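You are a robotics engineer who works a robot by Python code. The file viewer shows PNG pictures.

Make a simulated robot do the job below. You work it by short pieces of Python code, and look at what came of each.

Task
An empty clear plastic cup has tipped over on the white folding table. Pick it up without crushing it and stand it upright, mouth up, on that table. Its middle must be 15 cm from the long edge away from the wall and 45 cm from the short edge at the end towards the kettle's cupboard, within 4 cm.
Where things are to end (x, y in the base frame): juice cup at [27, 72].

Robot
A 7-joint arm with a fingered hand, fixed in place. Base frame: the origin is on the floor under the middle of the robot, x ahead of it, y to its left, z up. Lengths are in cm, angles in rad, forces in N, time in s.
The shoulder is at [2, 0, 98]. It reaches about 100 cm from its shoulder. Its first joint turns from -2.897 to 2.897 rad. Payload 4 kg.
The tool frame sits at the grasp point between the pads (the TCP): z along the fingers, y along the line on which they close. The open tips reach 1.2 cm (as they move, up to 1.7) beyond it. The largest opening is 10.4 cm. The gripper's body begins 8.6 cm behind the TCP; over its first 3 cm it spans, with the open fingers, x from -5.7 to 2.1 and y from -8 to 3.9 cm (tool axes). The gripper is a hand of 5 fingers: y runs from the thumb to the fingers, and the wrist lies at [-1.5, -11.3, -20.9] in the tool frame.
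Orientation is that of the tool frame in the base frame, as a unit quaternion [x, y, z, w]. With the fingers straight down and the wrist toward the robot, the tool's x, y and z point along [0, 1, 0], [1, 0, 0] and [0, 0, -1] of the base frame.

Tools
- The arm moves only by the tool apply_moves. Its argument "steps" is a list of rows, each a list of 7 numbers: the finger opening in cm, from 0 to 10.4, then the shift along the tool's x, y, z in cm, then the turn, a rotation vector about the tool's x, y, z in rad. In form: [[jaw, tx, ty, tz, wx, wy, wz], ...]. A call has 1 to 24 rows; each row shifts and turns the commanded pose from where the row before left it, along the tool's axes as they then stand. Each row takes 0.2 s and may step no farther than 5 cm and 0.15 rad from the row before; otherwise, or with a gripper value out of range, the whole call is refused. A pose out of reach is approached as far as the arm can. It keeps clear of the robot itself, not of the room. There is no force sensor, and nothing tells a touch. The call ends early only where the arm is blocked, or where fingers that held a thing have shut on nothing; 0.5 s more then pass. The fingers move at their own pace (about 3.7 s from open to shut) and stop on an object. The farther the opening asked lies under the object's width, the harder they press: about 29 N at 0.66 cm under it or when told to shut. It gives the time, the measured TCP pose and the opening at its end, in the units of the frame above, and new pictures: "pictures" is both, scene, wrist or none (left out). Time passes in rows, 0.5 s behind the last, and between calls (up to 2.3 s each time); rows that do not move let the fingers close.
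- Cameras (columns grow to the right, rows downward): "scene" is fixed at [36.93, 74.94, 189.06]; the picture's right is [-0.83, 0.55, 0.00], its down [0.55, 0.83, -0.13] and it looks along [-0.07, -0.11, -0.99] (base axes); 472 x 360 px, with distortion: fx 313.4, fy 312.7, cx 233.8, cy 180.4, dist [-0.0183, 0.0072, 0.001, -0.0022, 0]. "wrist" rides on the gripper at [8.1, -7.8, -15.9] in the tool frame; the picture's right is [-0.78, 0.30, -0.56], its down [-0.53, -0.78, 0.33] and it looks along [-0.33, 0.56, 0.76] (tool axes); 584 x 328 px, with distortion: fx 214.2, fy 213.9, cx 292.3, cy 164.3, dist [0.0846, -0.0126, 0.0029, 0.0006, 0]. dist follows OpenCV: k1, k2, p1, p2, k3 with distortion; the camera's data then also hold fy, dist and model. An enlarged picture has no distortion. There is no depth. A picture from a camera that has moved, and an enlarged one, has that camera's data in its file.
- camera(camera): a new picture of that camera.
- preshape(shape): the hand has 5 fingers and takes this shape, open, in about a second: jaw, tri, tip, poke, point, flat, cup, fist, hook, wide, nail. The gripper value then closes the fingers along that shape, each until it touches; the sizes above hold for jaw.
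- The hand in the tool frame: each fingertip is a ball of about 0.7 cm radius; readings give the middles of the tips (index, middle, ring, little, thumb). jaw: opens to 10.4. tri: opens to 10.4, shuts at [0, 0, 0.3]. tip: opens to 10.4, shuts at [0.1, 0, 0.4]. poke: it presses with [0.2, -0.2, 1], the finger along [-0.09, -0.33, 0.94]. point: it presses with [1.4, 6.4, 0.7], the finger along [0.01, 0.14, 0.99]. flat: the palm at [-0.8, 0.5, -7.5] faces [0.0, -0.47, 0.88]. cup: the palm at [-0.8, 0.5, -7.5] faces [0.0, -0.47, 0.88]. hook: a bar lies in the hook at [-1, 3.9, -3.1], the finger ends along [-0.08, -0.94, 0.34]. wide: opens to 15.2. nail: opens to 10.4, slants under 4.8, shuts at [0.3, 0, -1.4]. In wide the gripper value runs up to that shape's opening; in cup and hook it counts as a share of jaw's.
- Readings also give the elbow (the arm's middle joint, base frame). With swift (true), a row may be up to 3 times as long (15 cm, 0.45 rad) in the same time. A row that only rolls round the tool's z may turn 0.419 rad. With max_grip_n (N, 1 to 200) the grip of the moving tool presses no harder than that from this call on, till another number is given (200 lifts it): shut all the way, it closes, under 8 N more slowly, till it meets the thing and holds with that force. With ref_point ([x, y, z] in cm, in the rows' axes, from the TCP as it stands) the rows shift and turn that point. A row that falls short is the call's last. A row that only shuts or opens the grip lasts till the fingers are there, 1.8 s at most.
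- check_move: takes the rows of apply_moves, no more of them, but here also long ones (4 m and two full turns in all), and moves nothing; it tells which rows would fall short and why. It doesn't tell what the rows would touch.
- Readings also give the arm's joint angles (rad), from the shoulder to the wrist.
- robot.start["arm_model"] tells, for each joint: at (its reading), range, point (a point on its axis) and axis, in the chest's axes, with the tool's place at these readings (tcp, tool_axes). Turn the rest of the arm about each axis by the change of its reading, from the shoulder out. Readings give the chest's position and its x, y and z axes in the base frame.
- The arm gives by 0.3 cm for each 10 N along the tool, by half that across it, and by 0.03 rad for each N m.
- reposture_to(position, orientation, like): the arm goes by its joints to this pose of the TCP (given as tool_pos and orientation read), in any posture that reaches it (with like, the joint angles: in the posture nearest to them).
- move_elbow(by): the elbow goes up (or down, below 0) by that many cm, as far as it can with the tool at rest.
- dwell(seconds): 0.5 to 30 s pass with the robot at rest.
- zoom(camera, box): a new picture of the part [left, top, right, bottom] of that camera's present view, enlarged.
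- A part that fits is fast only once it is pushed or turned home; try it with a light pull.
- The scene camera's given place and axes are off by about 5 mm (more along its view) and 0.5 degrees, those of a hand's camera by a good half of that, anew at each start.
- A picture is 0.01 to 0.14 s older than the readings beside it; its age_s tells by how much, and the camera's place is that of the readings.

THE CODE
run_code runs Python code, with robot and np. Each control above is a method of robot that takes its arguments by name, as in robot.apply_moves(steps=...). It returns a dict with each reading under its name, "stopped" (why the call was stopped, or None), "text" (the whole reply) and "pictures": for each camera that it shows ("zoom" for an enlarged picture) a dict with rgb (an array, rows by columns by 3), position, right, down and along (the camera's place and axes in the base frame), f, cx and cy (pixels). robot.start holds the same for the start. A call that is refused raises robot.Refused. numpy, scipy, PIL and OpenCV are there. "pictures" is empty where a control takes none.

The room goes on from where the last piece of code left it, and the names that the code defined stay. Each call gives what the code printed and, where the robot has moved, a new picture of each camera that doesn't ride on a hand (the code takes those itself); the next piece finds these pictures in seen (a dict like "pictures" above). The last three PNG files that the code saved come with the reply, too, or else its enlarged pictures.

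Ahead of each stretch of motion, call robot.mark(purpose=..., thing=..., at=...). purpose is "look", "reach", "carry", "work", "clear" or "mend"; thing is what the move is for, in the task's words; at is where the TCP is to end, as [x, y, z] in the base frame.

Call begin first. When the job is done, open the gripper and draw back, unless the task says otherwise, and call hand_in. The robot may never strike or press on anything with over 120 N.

Request:
begin()

```text
The code runs in /workdir/runs/start0.
time_s: 0.0
tool_pos: [-3.22, 43.04, 105.13]
orientation: [0.707, 0.707, 0.0, 0.0]
width: 10.39
shape: jaw
fingertips: [[0.69, 5.76, 0.31], [-1.06, 5.91, 0.4], [-2.75, 5.97, -0.03], [-4.23, 5.66, -1.8], [-0.03, -5.9, 0.12]]
joint angles: [-1.955, 0.209, -0.003, 1.604, -0.593, 1.595, 2.018]
elbow: [-0.66, 7.24, 135.12]
chest position: [-0.02, -0.1, 97.92]
chest axes: [[1.0, 0.0, 0.0], [0.0, 1.0, 0.0], [0.0, 0.0, 1.0]]
at 0 s; pictures: scene
```

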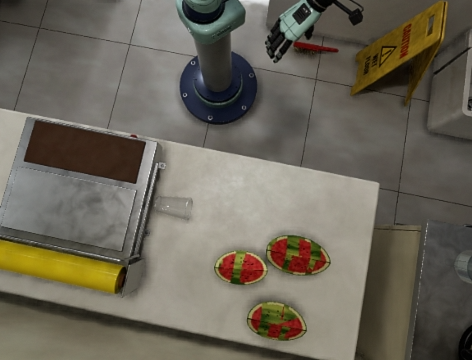

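```python
from PIL import Image
import cv2
print({k:v for k,v in robot.start.items() if k not in('pictures',)})
s=robot.camera(camera='scene'); p=s['pictures']['scene']; print({k:v for k,v in p.items() if k!='rgb'})
Image.fromarray(p['rgb']).resize((1416,1080),Image.LANCZOS).save('scene.png')
w=robot.camera(camera='wrist'); pw=w['pictures']['wrist']; print({k:v for k,v in pw.items() if k!='rgb'})
Image.fromarray(pw['rgb']).resize((1168,656),Image.LANCZOS).save('wrist.png')
z=robot.zoom(camera='scene',box=[135,178,215,238]); pz=z['pictures']['zoom']; print({k:v for k,v in pz.items() if k!='rgb'}, pz['rgb'].shape)
Image.fromarray(pz['rgb']).save('zoom.png')
```

```text
{'stopped': None, 'text': 'time_s: 0.0\ntool_pos: [-3.22, 43.04, 105.13]\norientation: [0.707, 0.707, 0.0, 0.0]\nwidth: 10.39\nshape: jaw\nfingertips: [[0.69, 5.76, 0.31], [-1.06, 5.91, 0.4], [-2.75, 5.97, -0.03], [-4.23, 5.66, -1.8], [-0.03, -5.9, 0.12]]\njoint angles: [-1.955, 0.209, -0.003, 1.604, -0.593, 1.595, 2.018]\nelbow: [-0.66, 7.24, 135.12]\nchest position: [-0.02, -0.1, 97.92]\nchest axes: [[1.0, 0.0, 0.0], [0.0, 1.0, 0.0], [0.0, 0.0, 1.0]]', 'time_s': 0.0, 'tool_pos': [-3.22, 43.04, 105.13], 'orientation': [0.707, 0.707, 0.0, 0.0], 'width': 10.39, 'shape': 'jaw', 'fingertips': [[0.69, 5.76, 0.31], [-1.06, 5.91, 0.4], [-2.75, 5.97, -0.03], [-4.23, 5.66, -1.8], [-0.03, -5.9, 0.12]], 'joint angles': [-1.955, 0.209, -0.003, 1.604, -0.593, 1.595, 2.018], 'elbow': [-0.66, 7.24, 135.12], 'chest position': [-0.02, -0.1, 97.92], 'chest axes': [[1.0, 0.0, 0.0], [0.0, 1.0, 0.0], [0.0, 0.0, 1.0]], 'arm_model': {'at': [-1.95442, 0.20926, -0.00401, 1.60413, -0.59254, 1.59523, 2.01743], 'range': [[-2.86234, 2.86234], [-1.46608, 2.05949], [-2.56563, 2.56563], [0.03491, 2.6529], [-2.86234, 2.86234], [-2.00713,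 2.00713], [-3.00197, 3.00197]], 'point': [[2.0, 0.0, -19.0], [2.0, 0.0, 0.0], [1.11, 2.2, 11.15], [-0.95, 7.32, 37.17], [-5.33, 18.28, 34.25], [-14.62, 41.58, 28.04], [-10.41, 41.58, 22.45]], 'axis': [[0.0, 0.0, -1.0], [-0.9273, -0.3743, 0.0], [-0.0778, 0.1927, 0.9782], [-0.9288, -0.3707, -0.0008], [-0.3596, 0.9016, -0.2402], [-0.7203, -0.4319, -0.5428], [0.6018, 0.0001, -0.7986]], 'slides': [False, False, False, False, False, False, False], 'tcp': [-3.27, 43.09, 7.12], 'tool_axes': [[-0.0001, 1.0, 0.0001], [1.0, 0.0001, 0.0], [0.0, 0.0001, -1.0]]}}
{'position': array([ 36.93,  74.94, 189.06]), 'right': array([-0.8319,  0.5549,  0.    ]), 'down': array([ 0.5504,  0.8251, -0.1274]), 'along': array([-0.0707, -0.106 , -0.9918]), 'f': 313.4, 'cx': 233.8, 'cy': 180.4, 'fy': 312.7, 'dist': array([-0.0183,  0.0072,  0.001 , -0.0022,  0.    ]), 'model': 'radial', 'age_s': 0.093}
{'position': array([-11.17,  51.39, 121.  ]), 'right': array([ 0.2958, -0.7761,  0.5569]), 'down': array([-0.777 , -0.5346, -0.3323]), 'along': array([ 0.5557, -0.3344, -0.7612]), 'f': 214.2, 'cx': 292.3, 'cy': 164.3, 'fy': 213.9, 'dist': array([ 0.0846, -0.0126,  0.0029,  0.0006,  0.    ]), 'model': 'radial', 'age_s': 0.033}
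{'position': array([ 36.93,  74.94, 189.06]), 'right': array([-0.8319,  0.5549,  0.    ]), 'down': array([ 0.5504,  0.8251, -0.1274]), 'along': array([-0.0707, -0.106 , -0.9918]), 'f': 1849.4, 'cx': 582.6, 'cy': 15.4, 'age_s': 0.093} (357, 472, 3)
at 0 s; pictures: scene.png, wrist.png, zoom.png
```

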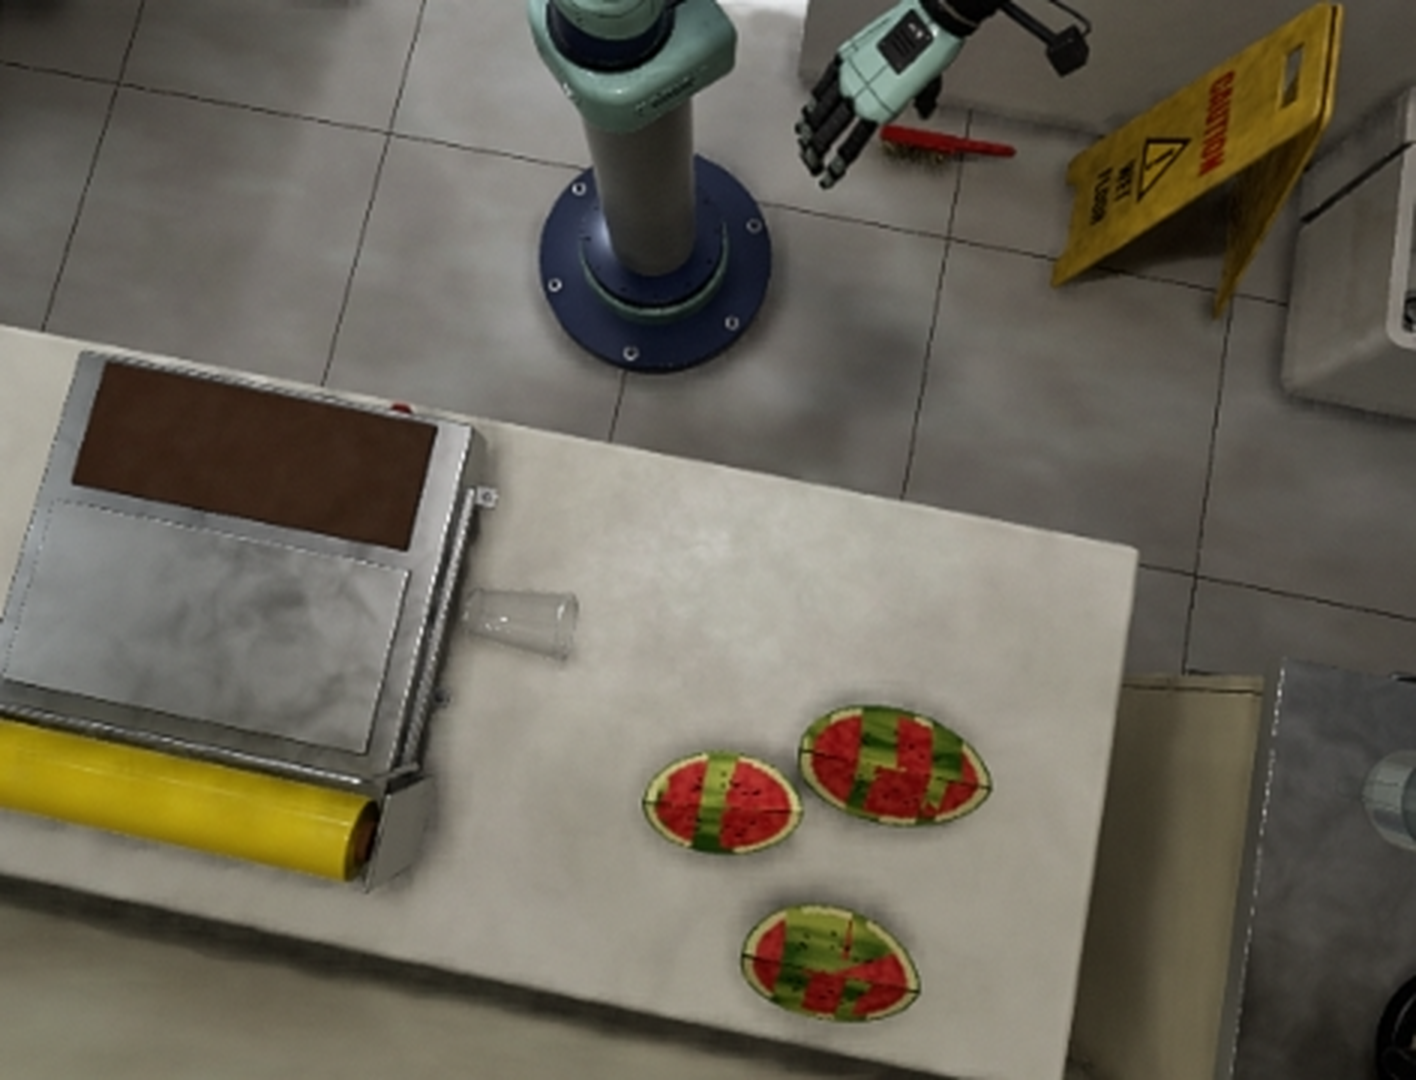

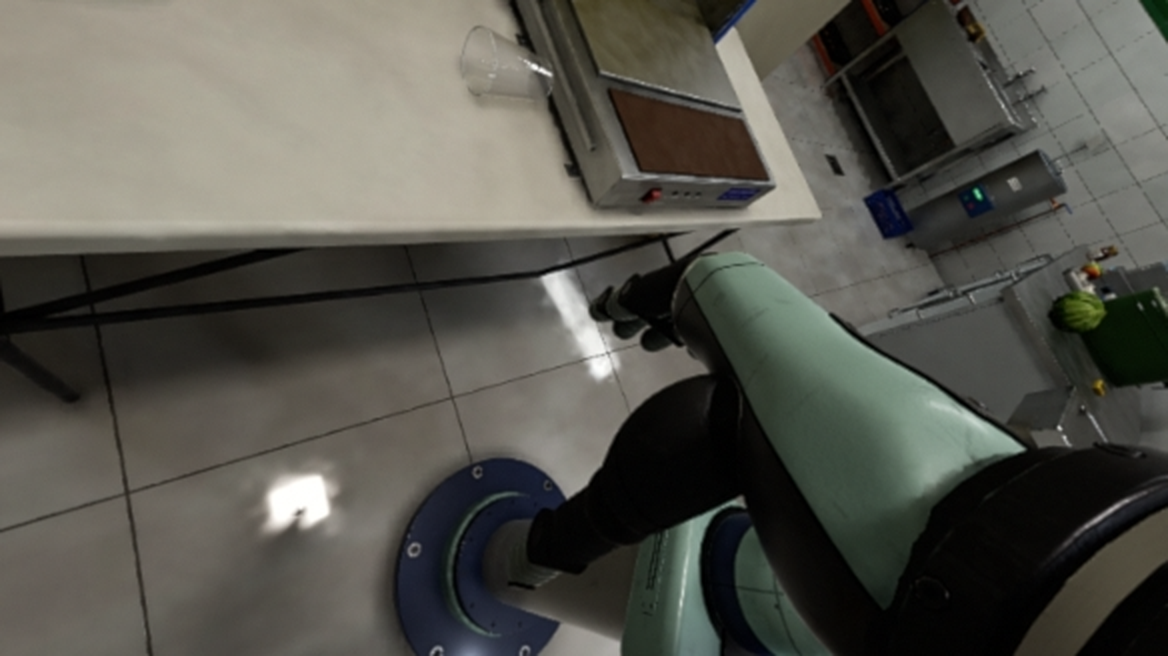

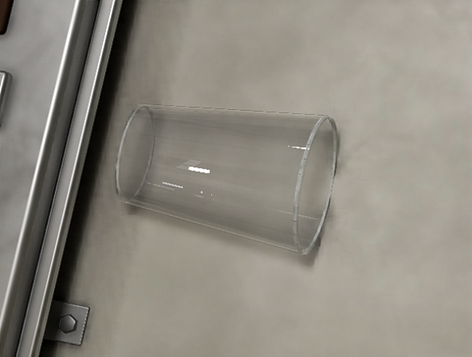

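```python
def save(p,name,k=2):
    im=Image.fromarray(p['rgb']); im.resize((im.width*k,im.height*k),Image.LANCZOS).save(name)
def zoom(cam,box,name=None,k=2):
    p=robot.zoom(camera=cam,box=box)['pictures']['zoom']
    if name: save(p,name,k)
    print(name,p['rgb'].shape,p['f'],p['cx'],p['cy'])
    return p
zs1=zoom('scene',[145,185,205,230],'a.png')
zw1=zoom('wrist',[215,0,310,60],'b.png')
zw2=zoom('wrist',[250,20,420,125],'c.png')
P0=p; W0=pw
```

```text
a.png (357, 472, 3) 2466.0 698.5 -35.2
b.png (327, 584, 3) 1240.1 460.0 918.6
c.png (327, 584, 3) 688.9 160.1 450.8
at 0 s; pictures: a.png, b.png, c.png
```

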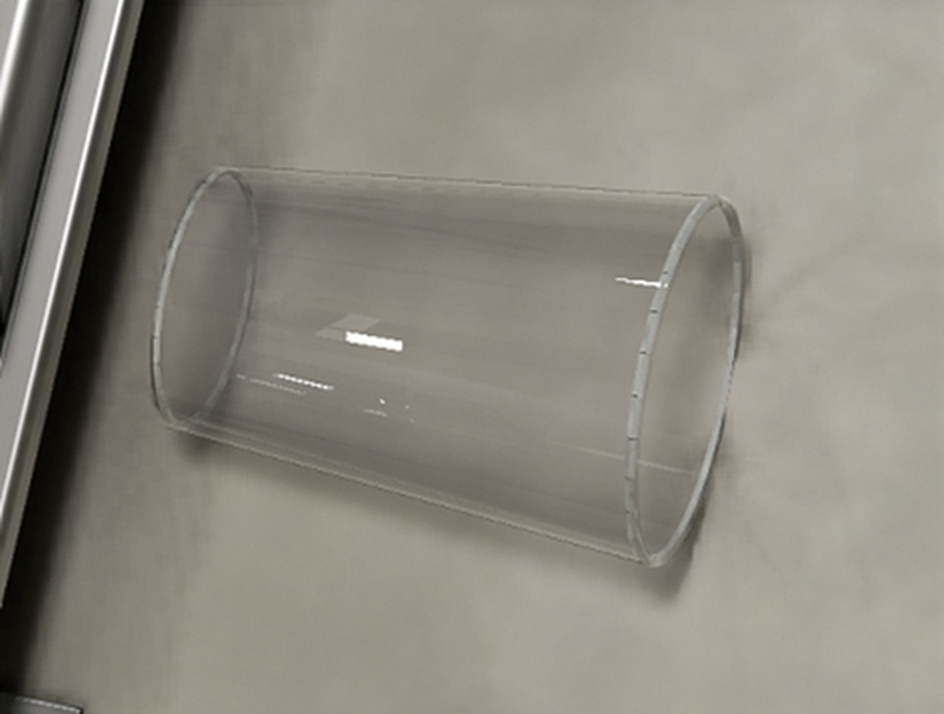

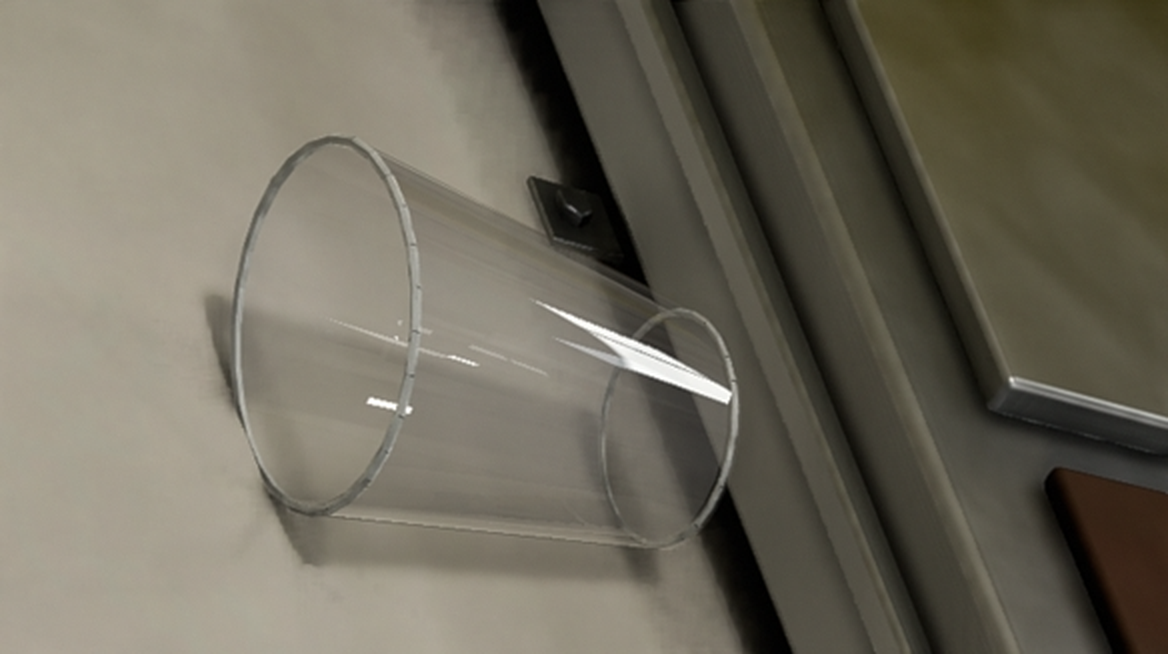

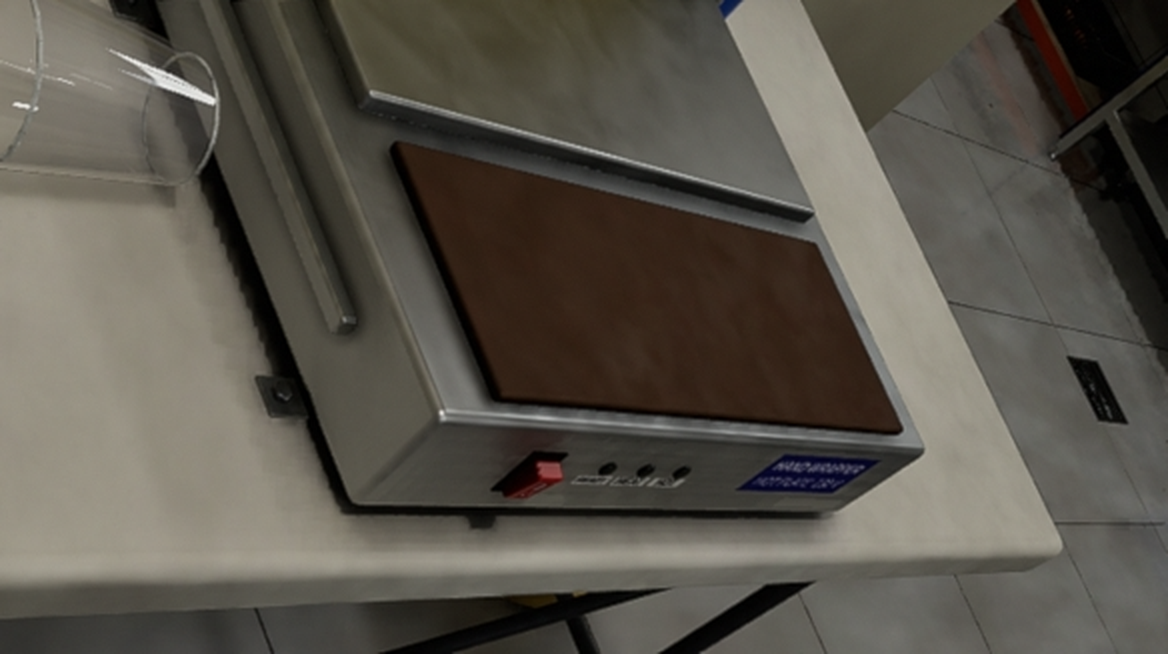

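```python
from scipy.optimize import least_squares
from scipy.spatial.transform import Rotation as Rot
def ray(p,u,v,k=1):
    u=(u+0.5)/k-0.5; v=(v+0.5)/k-0.5
    if 'dist' in p and p.get('dist') is not None:
        K=np.array([[p['f'],0,p['cx']],[0,p.get('fy',p['f']),p['cy']],[0,0,1]])
        x,y=cv2.undistortPoints(np.array([[[u,v]]],float),K,np.array(p['dist']))[0,0]
    else:
        x=(u-p['cx'])/p['f']; y=(v-p['cy'])/p['f']
    d=x*np.array(p['right'])+y*np.array(p['down'])+np.array(p['along'])
    return np.array(p['position']),d/np.linalg.norm(d)
def proj(p,X,k=1):
    X=np.atleast_2d(X)-np.array(p['position'])
    c=np.stack([X@p['right'],X@p['down'],X@p['along']],1)
    if 'dist' in p and p.get('dist') is not None:
        K=np.array([[p['f'],0,p['cx']],[0,p.get('fy',p['f']),p['cy']],[0,0,1]])
        uv=cv2.projectPoints(c,np.zeros(3),np.zeros(3),K,np.array(p['dist']))[0][:,0]
    else:
        uv=c[:,:2]/c[:,2:]*p['f']+[p['cx'],p['cy']]
    return (uv+0.5)*k-0.5
def onz(p,u,v,z,k=1):
    o,d=ray(p,u,v,k); return o+d*(z-o[2])/d[2]
def tri(rs):
    A=np.zeros((3,3));b=np.zeros(3)
    for o,d in rs:
        M=np.eye(3)-np.outer(d,d);A+=M;b+=M@o
    X=np.linalg.solve(A,b)
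    return X,[np.linalg.norm(np.cross(X-o,d)) for o,d in rs]
np.set_printoptions(precision=2,suppress=True)
print(tri([ray(zs1,685,381,2),ray(zw1,327,325,2)]))
print(tri([ray(zs1,205,299,2),ray(zw1,669,428,2)]))
zs2=zoom('scene',[110,125,200,200],'a.png')
zs3=zoom('scene',[110,180,200,250],'b.png')
zs4=zoom('scene',[300,140,472,360],'c.png')
```

```text
(array([48.01, 62.53, 78.24]), [np.float64(0.18980398296853557), np.float64(0.18980398296854378)])
(array([56.13, 54.87, 77.21]), [np.float64(0.13524104541444504), np.float64(0.13524104541442886)])
a.png (357, 472, 3) 1485.1 609.7 263.9
b.png (357, 472, 3) 1594.8 636.9 2.0
c.png (357, 472, 3) 501.3 82.3 65.8
at 0 s; pictures: a.png, b.png, c.png
```

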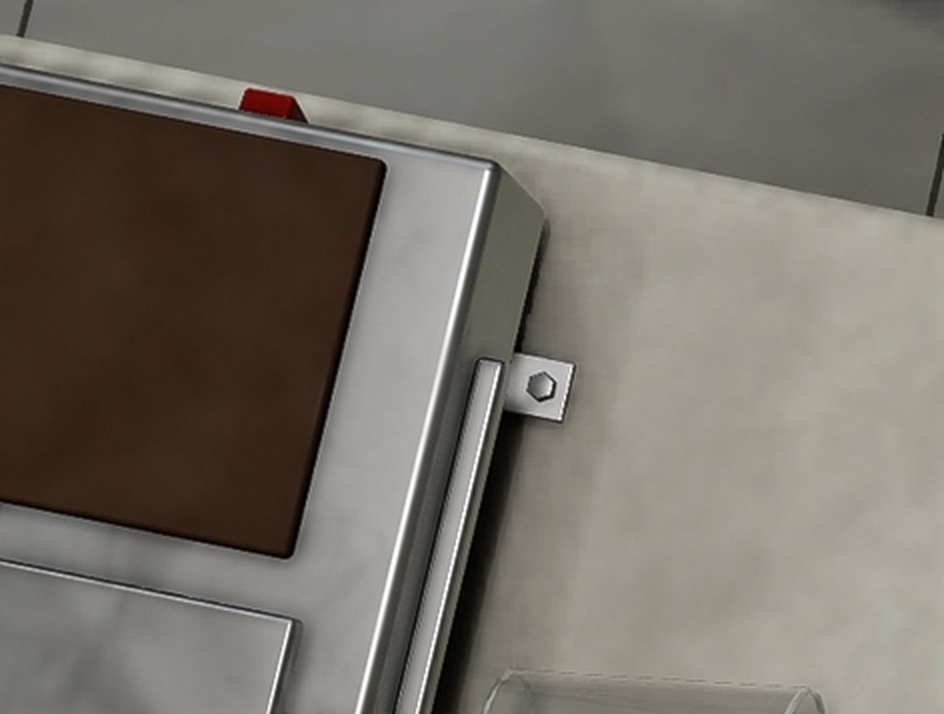

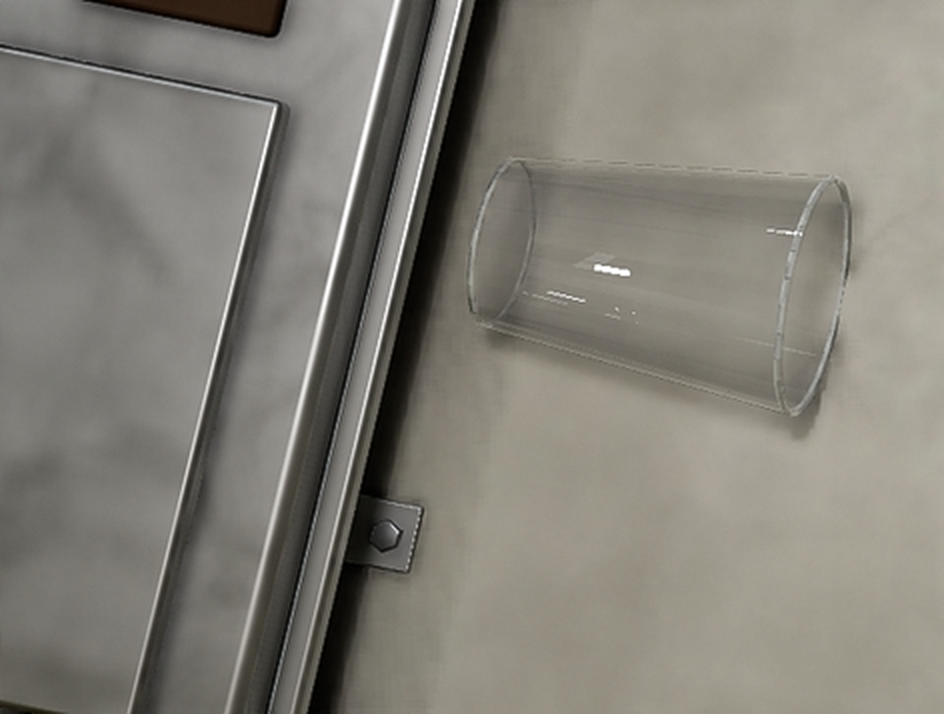

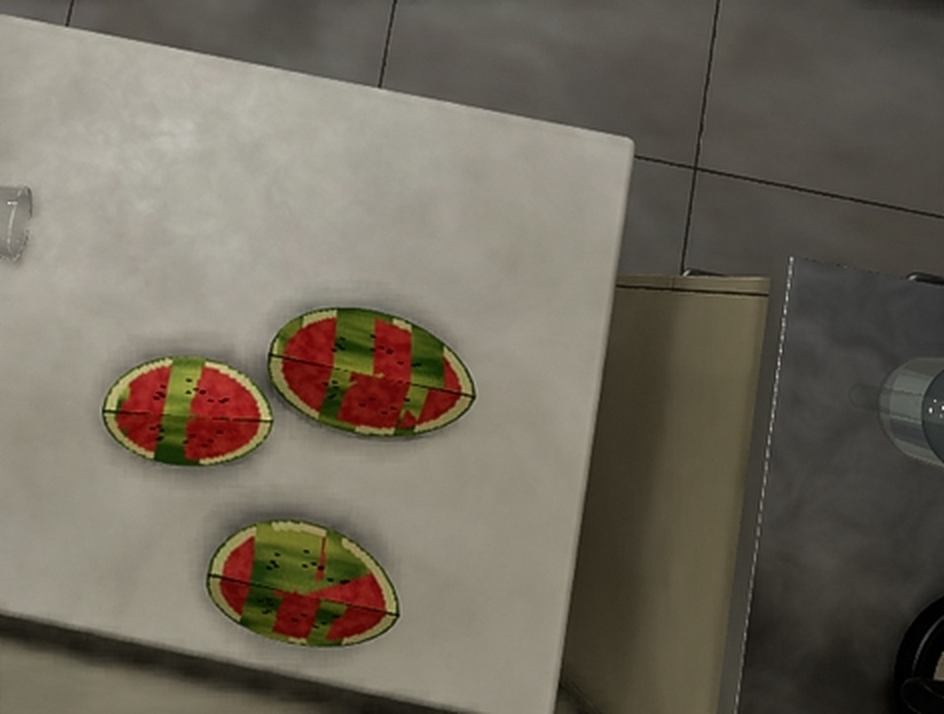

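```python
for n,a,b in [('bolt1',ray(zs2,541,386,2),ray(zw2,284,392,2)),('bolt2',ray(zs3,385,535,2),ray(zw1,575,203,2)),
 ('tab2 corner',ray(zs3,410,572,2),ray(zw1,530,178,2)),('tab1 corner',ray(zs2,564,421,2),ray(zw2,256,376,2)),
 ('top corner',ray(zs2,492,166,2),ray(zw2,442,415,2)),('plate corner',ray(zs2,293,622,2),ray(zw2,372,94,2)),('rail end',ray(zs2,490,362,2),ray(zw2,345,320,2)),
 ('pad',ray(zs2,291,555,2),ray(zw2,397,144,2))]:
    print(n,tri([a,b]))
rim_s=[(713,198),(680,238),(655,310),(636,398),(630,480),(636,535),(655,564),(690,525),(720,430),(736,330),(740,250)]
rim_w=[(338,139),(290,165),(257,222),(238,310),(241,410),(268,480),(315,512),(360,487),(400,420),(417,330),(411,240),(382,168)]
bas_s=[(225,171),(193,205),(170,262),(157,340),(160,400),(180,426),(230,372),(250,290),(255,220)]
bas_w=[(680,311),(640,332),(612,380),(603,440),(615,510),(655,546),(700,523),(728,465),(736,400),(718,335)]
def circ_res(c,a,r,p,pts,k=2):
    e1=np.cross(a,[0.1,0.2,1]);e1/=np.linalg.norm(e1);e2=np.cross(a,e1)
    t=np.linspace(0,2*np.pi,1441)
    uv=proj(p,c+r*(np.outer(np.cos(t),e1)+np.outer(np.sin(t),e2)),k)
    cnt=uv.astype(np.float32)
    return [cv2.pointPolygonTest(cnt,(float(u),float(v)),True) for u,v in pts]
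def f(x):
    c1=x[:3];c0=x[3:6];a=(c1-c0)/np.linalg.norm(c1-c0)
    off=x[8]*np.array([-0.4,0.9,0])
    return np.r_[circ_res(c1+off,a,x[6],zs1,rim_s),circ_res(c1,a,x[6],zw1,rim_w),circ_res(c0+off,a,x[7],zs1,bas_s),circ_res(c0,a,x[7],zw1,bas_w)]
r=least_squares(f,[48,62.5,78.2,56.1,54.9,77.2,4.2,3,0.1],diff_step=1e-4,x_scale=1)
print(r.x,np.abs(r.fun).max(),np.linalg.norm(r.x[:3]-r.x[3:6]))
for z in [73,74,75]:
    A=onz(P0,0,324,z,3);B=onz(zs4,634,138,z,2);C=onz(zs4,556,712,z,2)
    u=(A-B)/np.linalg.norm(A-B);v=(C-B)/np.linalg.norm(C-B)
    print(z,A,B,C,u,v,B+45*u+15*v)
for u_,v_ in [(644,800),(720,752),(802,805),(800,750),(870,705),(992,785)]:
    print(onz(P0,u_,v_,78,3))
```

```text
bolt1 (array([47.72, 43.31, 74.95]), [np.float64(0.09091437786978546), np.float64(0.090914377869822)])
bolt2 (array([65.5 , 60.9 , 74.69]), [np.float64(0.09827295198597638), np.float64(0.09827295198594072)])
tab2 corner (array([65.57, 62.39, 74.24]), [np.float64(0.15062059103473452), np.float64(0.1506205910347365)])
tab1 corner (array([47.74, 44.88, 74.57]), [np.float64(0.09073683487444426), np.float64(0.09073683487444076)])
top corner (array([44.13, 37.58, 82.6 ]), [np.float64(0.0061365609623184846), np.float64(0.006136560962301204)])
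plate corner (array([58.78, 48.06, 83.65]), [np.float64(0.07998970896372855), np.float64(0.0799897089637308)])
rail end (array([48.3 , 43.13, 80.17]), [np.float64(0.09391213473069426), np.float64(0.09391213473069428)])
pad (array([57.67, 45.79, 83.25]), [np.float64(0.14290264387904747), np.float64(0.14290264387907298)])
[48.05 62.4  78.09 56.22 54.74 77.08  4.08  2.92  0.32] 3.598869922819538 11.248768718766739
73 [ 88.1  -11.41  73.  ] [-16.45  93.46  73.  ] [ 28.58 138.94  73.  ] [ 0.71 -0.71  0.  ] [0.7  0.71 0.  ] [25.87 72.25 73.  ]
74 [ 87.66 -10.67  74.  ] [-15.99  93.3   74.  ] [ 28.65 138.39  74.  ] [ 0.71 -0.71  0.  ] [ 0.7   0.71 -0.  ] [26.33 72.09 74.  ]
75 [87.22 -9.93 75.  ] [-15.53  93.14  75.  ] [ 28.72 137.84  75.  ] [ 0.71 -0.71  0.  ] [0.7  0.71 0.  ] [26.79 71.93 75.  ]
[51.22 84.29 78.  ]
[40.93 84.63 78.  ]
[36.42 94.87 78.  ]
[33.09 89.6  78.  ]
[23.38 89.89 78.  ]
[ 16.85 105.28  78.  ]
at 0 s; pictures: none, as the robot has not moved
```

```python
from scipy.spatial.transform import Slerp
am=robot.start['arm_model']; chest=np.array([0,0,98.])
def fk(q):
    R=np.eye(3);t=np.zeros(3);pts=[]
    for i in range(7):
        p_=np.array(am['point'][i]);a=np.array(am['axis'][i]);a=a/np.linalg.norm(a)
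        pts.append(R@p_+t+chest)
        Ri=Rot.from_rotvec(a*(q[i]-am['at'][i])).as_matrix()
        t=R@(p_-Ri@p_)+t;R=R@Ri
    return R@np.array(am['tcp'])+t+chest,R@np.array(am['tool_axes']).T,np.array(pts)
rng=np.array(am['range'])
def ik(p_,R,q0):
    def g(q):
        a,b,_=fk(q);return np.r_[a-p_,30*Rot.from_matrix(b@R.T).as_rotvec(),0.3*(q-q0)]
    s=least_squares(g,np.clip(q0,rng[:,0]+1e-3,rng[:,1]-1e-3),bounds=(rng[:,0],rng[:,1]));return s.x,np.linalg.norm(s.fun[:6])
def unit(v): v=np.array(v,float);return v/np.linalg.norm(v)
c1=np.array([48.0,62.5,78.15]);c0=np.array([56.17,54.84,77.0])
def grasp(c0,c1,th=np.radians(18),h=7.0):
    a=unit(c1-c0);n=unit(np.array([0,0,-1.])+a*a[2])
    z=np.cos(th)*n-np.sin(th)*a;x=np.cos(th)*a+np.sin(th)*n
    return c0+h*a,np.stack([x,np.cross(z,x),z],1)
def place(phi,th=np.radians(18),h=7.0):
    a=np.array([0,0,1.]);n=np.array([np.cos(phi),np.sin(phi),0])
    z=np.cos(th)*n-np.sin(th)*a;x=np.cos(th)*a+np.sin(th)*n
    return np.array([26.8,72,74+h]),np.stack([x,np.cross(z,x),z],1)
def rows(poses,p0,R0,jaw):
    out=[]
    for i,(p_,R) in enumerate(poses):
        j=jaw[i] if hasattr(jaw,'__len__') else jaw
        out.append([float(j)]+[float(v) for v in R0.T@(p_-p0)]+[float(v) for v in Rot.from_matrix(R0.T@R).as_rotvec()]);p0,R0=p_,R
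    return out
def slerp(Ra,Rb,s): return Ra@Rot.from_rotvec(s*Rot.from_matrix(Ra.T@Rb).as_rotvec()).as_matrix()
def bez(P,s):
    P=[np.array(x,float) for x in P]
    while len(P)>1:P=[(1-s)*a+s*b for a,b in zip(P,P[1:])]
    return P[0]
def ease(n,k=3):
    w=np.array([min(1,(i+1)/(k+1),(n-i)/(k+1)) for i in range(n)]);return np.cumsum(w)/w.sum()
cp=np.array([-3.25,43.07,105.12]);cR=Rot.from_quat(robot.start['orientation']).as_matrix()
pg,Rg=grasp(c0,c1);print(pg,Rg)
pre=pg-10*Rg[:,2]
path=[(bez([cp,(cp+pre)/2+[0,0,8],pre-12*Rg[:,2],pre],s),slerp(cR,Rg,min(1,s*1.15))) for s in ease(22)]
rw=rows(path,cp,cR,10.4);A=np.array(rw);print(np.linalg.norm(A[:,1:4],axis=1),np.linalg.norm(A[:,4:],axis=1))
print(robot.check_move(steps=rw)['text'])
q=np.array(am['at'])
for p_,R in path+[(pg,Rg)]: q,e=ik(p_,R,q)
print('grasp',q,e,fk(q)[2][3:]);qg=q
for phi in [90,105,120,135]:
    pp,Rp=place(np.radians(phi));q=qg
    for s in np.linspace(0,1,12): q,e=ik(bez([pg,pg+[0,0,15],pp+[0,0,12],pp],s),slerp(Rg,Rp,s),q)
    print(phi,q,round(e,3),fk(q)[2][[3,5]].tolist(),Rot.from_matrix(Rg.T@Rp).magnitude())
    print(robot.check_move(steps=rows([(pre,Rg),(pg,Rg),(pre,Rg),(pp+[0,0,6],Rp),(pp,Rp)],cp,cR,10.4))['text'])
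```

```text
[51.09 59.6  77.72] [[-0.71  0.68  0.15]
 [ 0.67  0.73 -0.14]
 [-0.21  0.   -0.98]]
[1.1  2.2  3.28 4.33 4.26 4.18 4.07 3.95 3.81 3.65 3.47 3.28 3.08 2.87
 2.65 2.43 2.23 2.06 1.93 1.4  0.93 0.47] [0.01 0.03 0.04 0.05 0.05 0.05 0.05 0.05 0.05 0.05 0.05 0.05 0.05 0.05
 0.05 0.05 0.05 0.05 0.   0.   0.   0.  ]
every row is in reach
fingertips at the last pose, as now bent (base frame): [[53.1, 65.6, 87.1], [54.4, 64.6, 87.4], [55.6, 63.5, 88.1], [56.2, 62.6, 90.3], [45.5, 56.7, 87.3]]
grasp [-0.95  1.05 -0.02  1.03 -0.5   0.48  0.43] 0.0016099278005555087 [[ 21.25  26.75 116.92]
 [ 27.63  35.25 111.02]
 [ 41.2   53.32  98.49]
 [ 44.93  55.59  93.02]]
90 [-1.58  1.07 -0.38  1.54  0.6  -0.67  1.35] 0.001 [[1.636018257811129, 33.29514322937995, 116.3083246330844], [15.450115260143392, 51.63783846533603, 86.0314403084519]] 1.6428663316067709
every row is in reach
fingertips at the last pose, as now bent (base frame): [[32.6, 72.5, 81.5], [32.7, 72.1, 79.8], [32.7, 71.1, 78.3], [32.5, 68.9, 77.5], [20.9, 72.2, 80.9]]
105 [-1.    1.04  0.28  1.55  0.06 -0.76  1.1 ] 0.001 [[19.610598753310942, 27.676609508476933, 117.17722371681636], [21.10637077177548, 49.39431149702817, 86.03115621021394]] 1.5515971971163471
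every row is in reach
fingertips at the last pose, as now bent (base frame): [[32.3, 74.0, 81.5], [32.5, 73.6, 79.8], [32.7, 72.7, 78.3], [33.1, 70.5, 77.5], [21.0, 70.7, 80.9]]
120 [-0.52  1.32  0.91  1.48 -0.35 -0.48  0.69] 0.002 [[34.00055791642267, 18.129278656609056, 107.54920989808676], [27.14963060579092, 48.69090478769998, 86.03118921126787]] 1.4922138232947613
every row is in reach
fingertips at the last pose, as now bent (base frame): [[31.6, 75.3, 81.5], [31.9, 75.0, 79.8], [32.3, 74.2, 78.3], [33.3, 72.1, 77.5], [21.6, 69.2, 80.9]]
135 [-0.35  1.64  1.33  1.33 -0.21 -0.01  0.01] 0.003 [[37.603782778998806, 13.028280779426803, 95.44491593935483], [33.1698754052052, 49.57552881479993, 86.03149227630885]] 1.4687573255553281
every row is in reach
fingertips at the last pose, as now bent (base frame): [[30.5, 76.4, 81.5], [30.9, 76.2, 79.8], [31.6, 75.6, 78.3], [33.0, 73.8, 77.5], [22.5, 68.0, 80.9]]
at 0 s; pictures: scene
```

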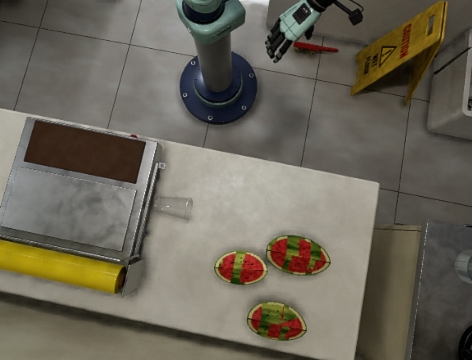

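```python
def go(path,jaw,**kw):
    global cp,cR
    r=robot.apply_moves(steps=rows(path,cp,cR,jaw),**kw)
    cp,cR=path[-1]
    print(r['text']);print('stopped',r['stopped'],'err',np.array(r['tool_pos'])-cp,Rot.from_matrix(cR.T@Rot.from_quat(r['orientation']).as_matrix()).as_rotvec()*1000)
    return r
robot.mark(purpose='reach',thing='clear plastic cup',at=[float(v) for v in pg])
r=go(path,10.4,pictures='wrist')
W1=r['pictures']['wrist']
def circle(c,a,r_,n=40):
    e1=unit(np.cross(a,[0.3,0.5,0.6]));e2=np.cross(a,e1);t=np.linspace(0,2*np.pi,n)
    return c+r_*(np.outer(np.cos(t),e1)+np.outer(np.sin(t),e2))
def overlay(p,c0,c1,name,k=2):
    im=np.array(Image.fromarray(p['rgb']).resize((p['rgb'].shape[1]*k,p['rgb'].shape[0]*k),Image.LANCZOS));a=unit(c1-c0)
    for c,r_ in((c0,2.92),(c1,4.08)):
        for u,v in proj(p,circle(c,a,r_),k): cv2.circle(im,(int(round(u)),int(round(v))),1,(255,0,0),-1)
    Image.fromarray(im).save(name)
overlay(W1,c0,c1,'a.png')
uv=proj(W1,np.r_[circle(c0,unit(c1-c0),3),circle(c1,unit(c1-c0),4.2)]);b=[int(v) for v in np.r_[uv.min(0)-12,uv.max(0)+12]];print(b)
zw3=zoom('wrist',b,'b.png')
```

```text
time_s: 5.0
tool_pos: [49.46, 61.06, 87.45]
orientation: [0.365, 0.925, -0.038, 0.098]
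width: 10.39
shape: jaw
fingertips: [[0.69, 5.76, 0.31], [-1.06, 5.91, 0.4], [-2.75, 5.97, -0.03], [-4.23, 5.66, -1.8], [-0.03, -5.9, 0.12]]
joint angles: [-0.956, 0.932, 0.026, 0.972, -0.463, 0.656, 0.36]
elbow: [19.43, 24.85, 120.6]
joints allow a turn about the tool's z of: [1.222, -1.222]
chest position: [-0.02, -0.1, 97.92]
chest axes: [[1.0, 0.0, 0.0], [0.0, 1.0, 0.0], [0.0, 0.0, 1.0]]
stopped None err [-0.1   0.02 -0.04] [-1.56  1.22 -1.35]
[179, 161, 309, 279]
b.png (327, 584, 3) 608.3 425.8 9.6
at 5 s; pictures: scene, a.png, b.png
```

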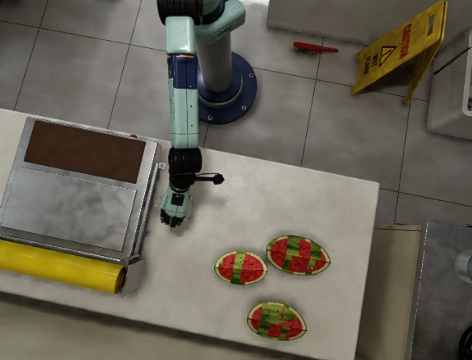

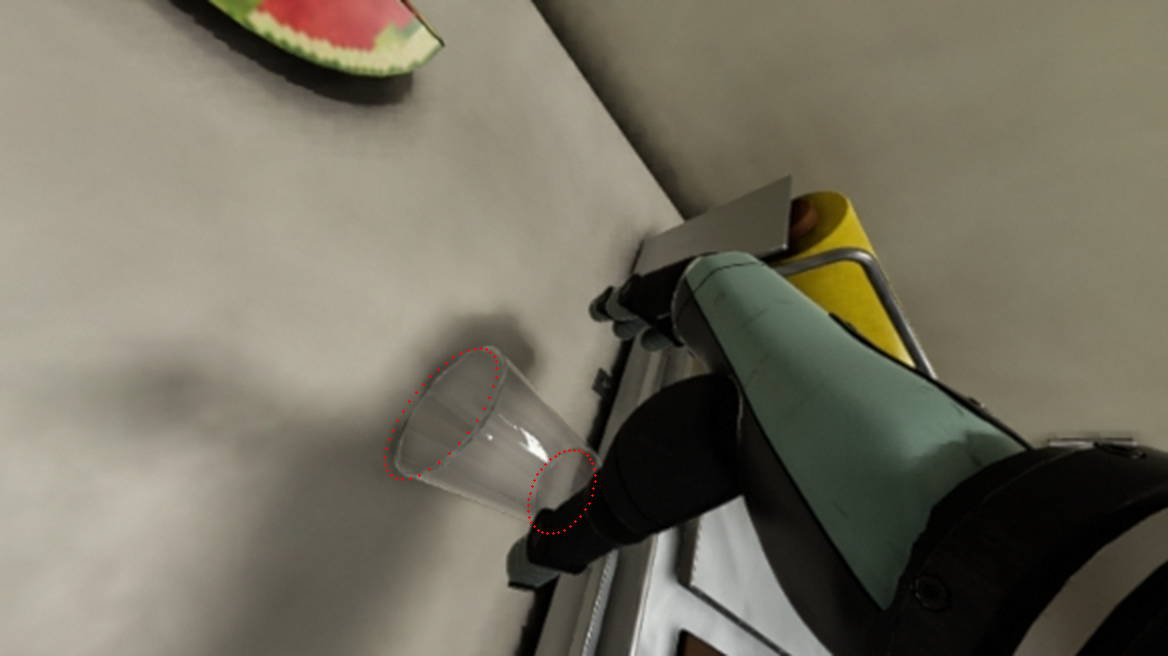

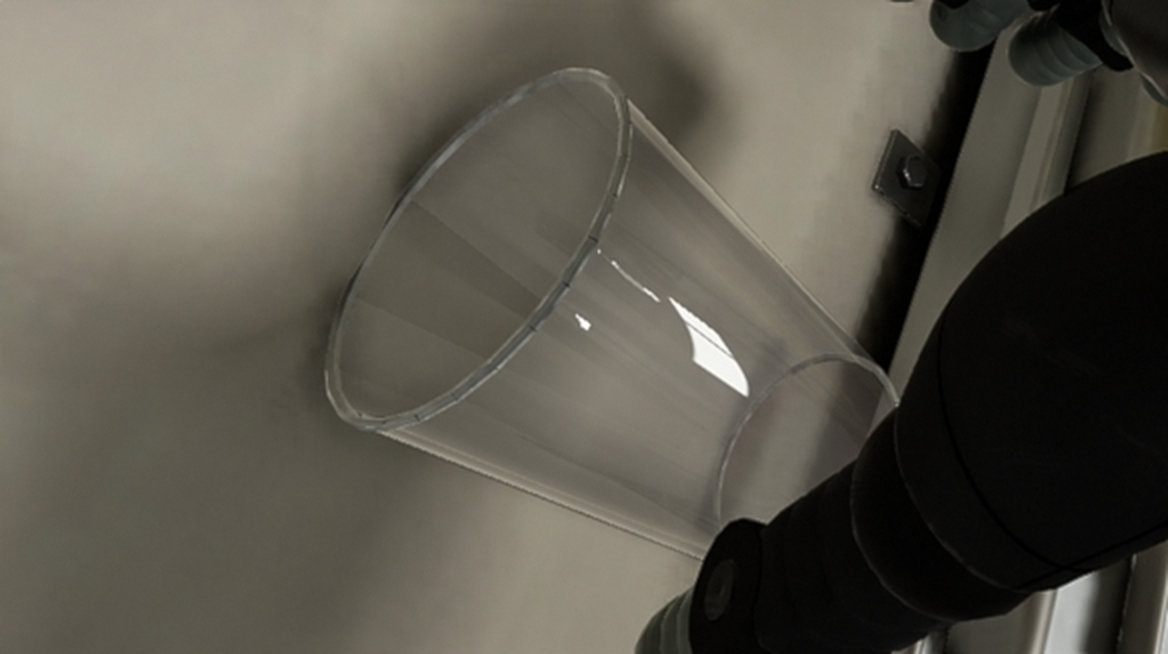

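```python
rim_w3=[(580,73),(520,93),(455,143),(400,205),(352,285),(331,360),(338,402),(370,425),(420,413),(490,368),(550,303),(598,230),(622,160),(620,100)]
bas_w3=[(720,500),(732,445),(765,395),(805,365),(845,357),(878,372),(893,395)]
def f(x):
    c1=x[:3];c0=x[3:6];a=unit(c1-c0);o1=x[8:11]-1;o2=x[11:14]-1
    return np.r_[circ_res(c1+o1,a,x[6],zs1,rim_s),circ_res(c1+o2,a,x[6],zw1,rim_w),circ_res(c0+o1,a,x[7],zs1,bas_s),circ_res(c0+o2,a,x[7],zw1,bas_w),
      circ_res(c1,a,x[6],zw3,rim_w3),circ_res(c0,a,x[7],zw3,bas_w3),o1*3,o2*6]
s=least_squares(f,np.r_[c1,c0,4.08,2.92,np.ones(6)],diff_step=1e-3)
print(s.x[:8],s.x[8:]-1,np.abs(s.fun).max(),np.linalg.norm(s.x[:3]-s.x[3:6]))
print('bolt2',tri([ray(zw3,913,170,2),ray(zw1,575,203,2)]),tri([ray(zw3,893,130,2),ray(zw1,530,178,2)]))
c1n,c0n=s.x[:3],s.x[3:6]
pg2,Rg2=grasp(c0n,c1n);print(pg2,Rg.T@(pg2-pg),Rot.from_matrix(Rg.T@Rg2).as_rotvec())
```

```text
[48.66 62.43 78.1  56.82 54.73 77.14  4.09  2.92] [-0.74  0.28  0.02 -0.22  0.04 -0.29] 3.6418928112512416 11.26292924168914
bolt2 (array([66.92, 60.89, 73.95]), [np.float64(0.11661929925386498), np.float64(0.11661929925387557)]) (array([66.81, 62.33, 73.59]), [np.float64(0.09889835027044477), np.float64(0.09889835027045195)])
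[51.75 59.51 77.73] [-0.53  0.38  0.09] [ 0.   -0.02  0.  ]
at 5 s; pictures: none, as the robot has not moved
```

```python
c1=0.8*c1n+0.2*c1;c0=0.8*c0n+0.2*c0
pg,Rg=grasp(c0,c1)
robot.mark(purpose='reach',thing='clear plastic cup',at=[float(v) for v in pg])
path=[(bez([cp,pg-5*Rg[:,2],pg],s),slerp(cR,Rg,s)) for s in ease(8,2)]
r=go(path,10.4,pictures='wrist',max_grip_n=3)
overlay(r['pictures']['wrist'],c0,c1,'a.png')
zoom('scene',[135,175,215,235],'b.png');
```

```text
time_s: 6.9
tool_pos: [51.56, 59.62, 77.74]
orientation: [0.365, 0.925, -0.039, 0.102]
width: 10.39
shape: jaw
fingertips: [[0.69, 5.76, 0.31], [-1.06, 5.91, 0.4], [-2.75, 5.97, -0.03], [-4.23, 5.66, -1.8], [-0.03, -5.9, 0.12]]
joint angles: [-0.948, 1.059, -0.031, 1.009, -0.49, 0.487, 0.417]
elbow: [21.39, 26.76, 116.49]
joints allow a turn about the tool's z of: [1.222, -1.222]
chest position: [-0.02, -0.1, 97.92]
chest axes: [[1.0, 0.0, 0.0], [0.0, 1.0, 0.0], [0.0, 0.0, 1.0]]
stopped None err [-0.06  0.09  0.01] [-3.15  6.38 -3.49]
b.png (357, 472, 3) 1849.4 582.6 33.1
at 7 s; pictures: scene, a.png, b.png
```

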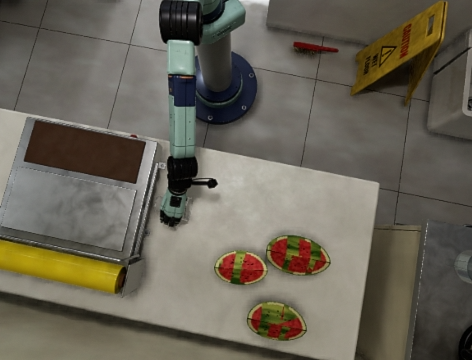

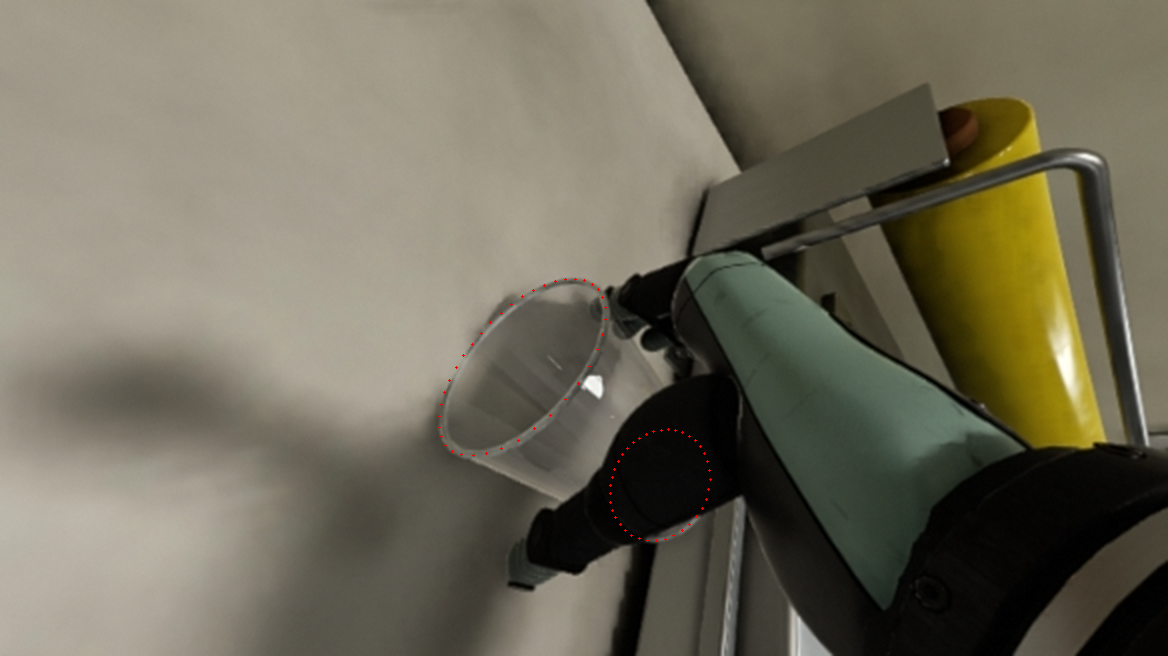

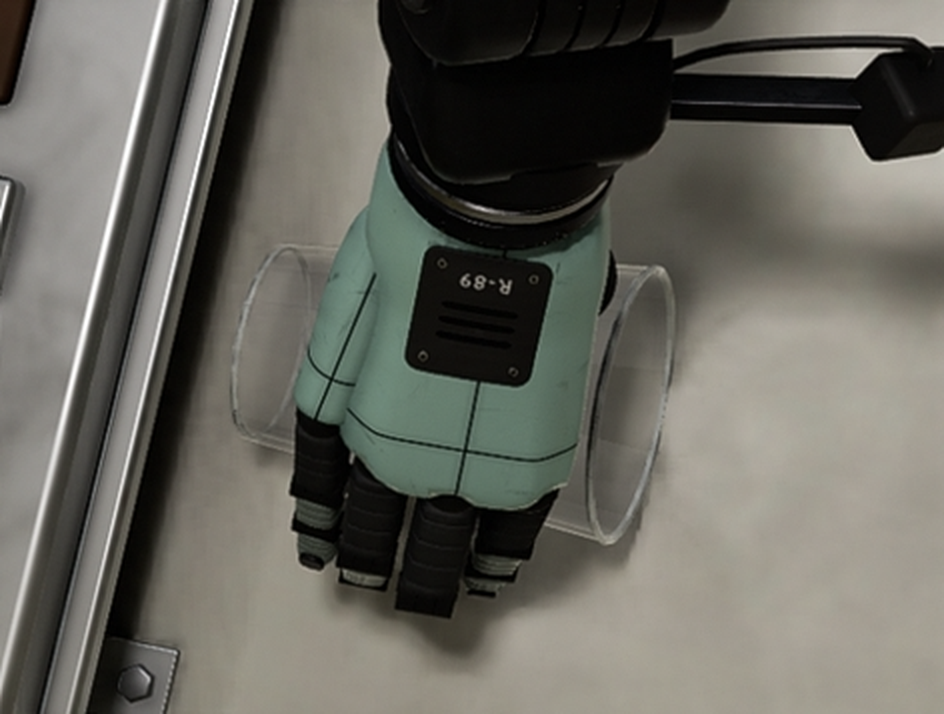

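```python
r=go([(cp,cR)],0,pictures='wrist',max_grip_n=3)
overlay(r['pictures']['wrist'],c0,c1,'a.png')
zoom('scene',[135,175,215,235],'b.png');
zw4=zoom('wrist',[200,125,380,300]);overlay(zw4,c0,c1,'c.png')
print(robot.camera(camera='wrist')['text'])
```

```text
time_s: 8.9
tool_pos: [51.56, 59.63, 77.77]
orientation: [0.365, 0.925, -0.039, 0.102]
width: 7.16
shape: jaw
fingertips: [[0.59, 4.3, 0.41], [-1.12, 4.28, 0.41], [-2.71, 3.84, -0.02], [-4.23, 3.64, -1.06], [-0.02, -4.29, 0.31]]
joint angles: [-0.948, 1.059, -0.031, 1.009, -0.49, 0.487, 0.417]
elbow: [21.39, 26.76, 116.49]
joints allow a turn about the tool's z of: [1.222, -1.222]
chest position: [-0.02, -0.1, 97.92]
chest axes: [[1.0, 0.0, 0.0], [0.0, 1.0, 0.0], [0.0, 0.0, 1.0]]
stopped None err [-0.06  0.1   0.04] [-3.15  6.38 -3.49]
b.png (357, 472, 3) 1849.4 582.6 33.1
None (327, 584, 3) 411.1 296.3 75.3
taken
at 9 s; pictures: scene, a.png, b.png, c.png
```

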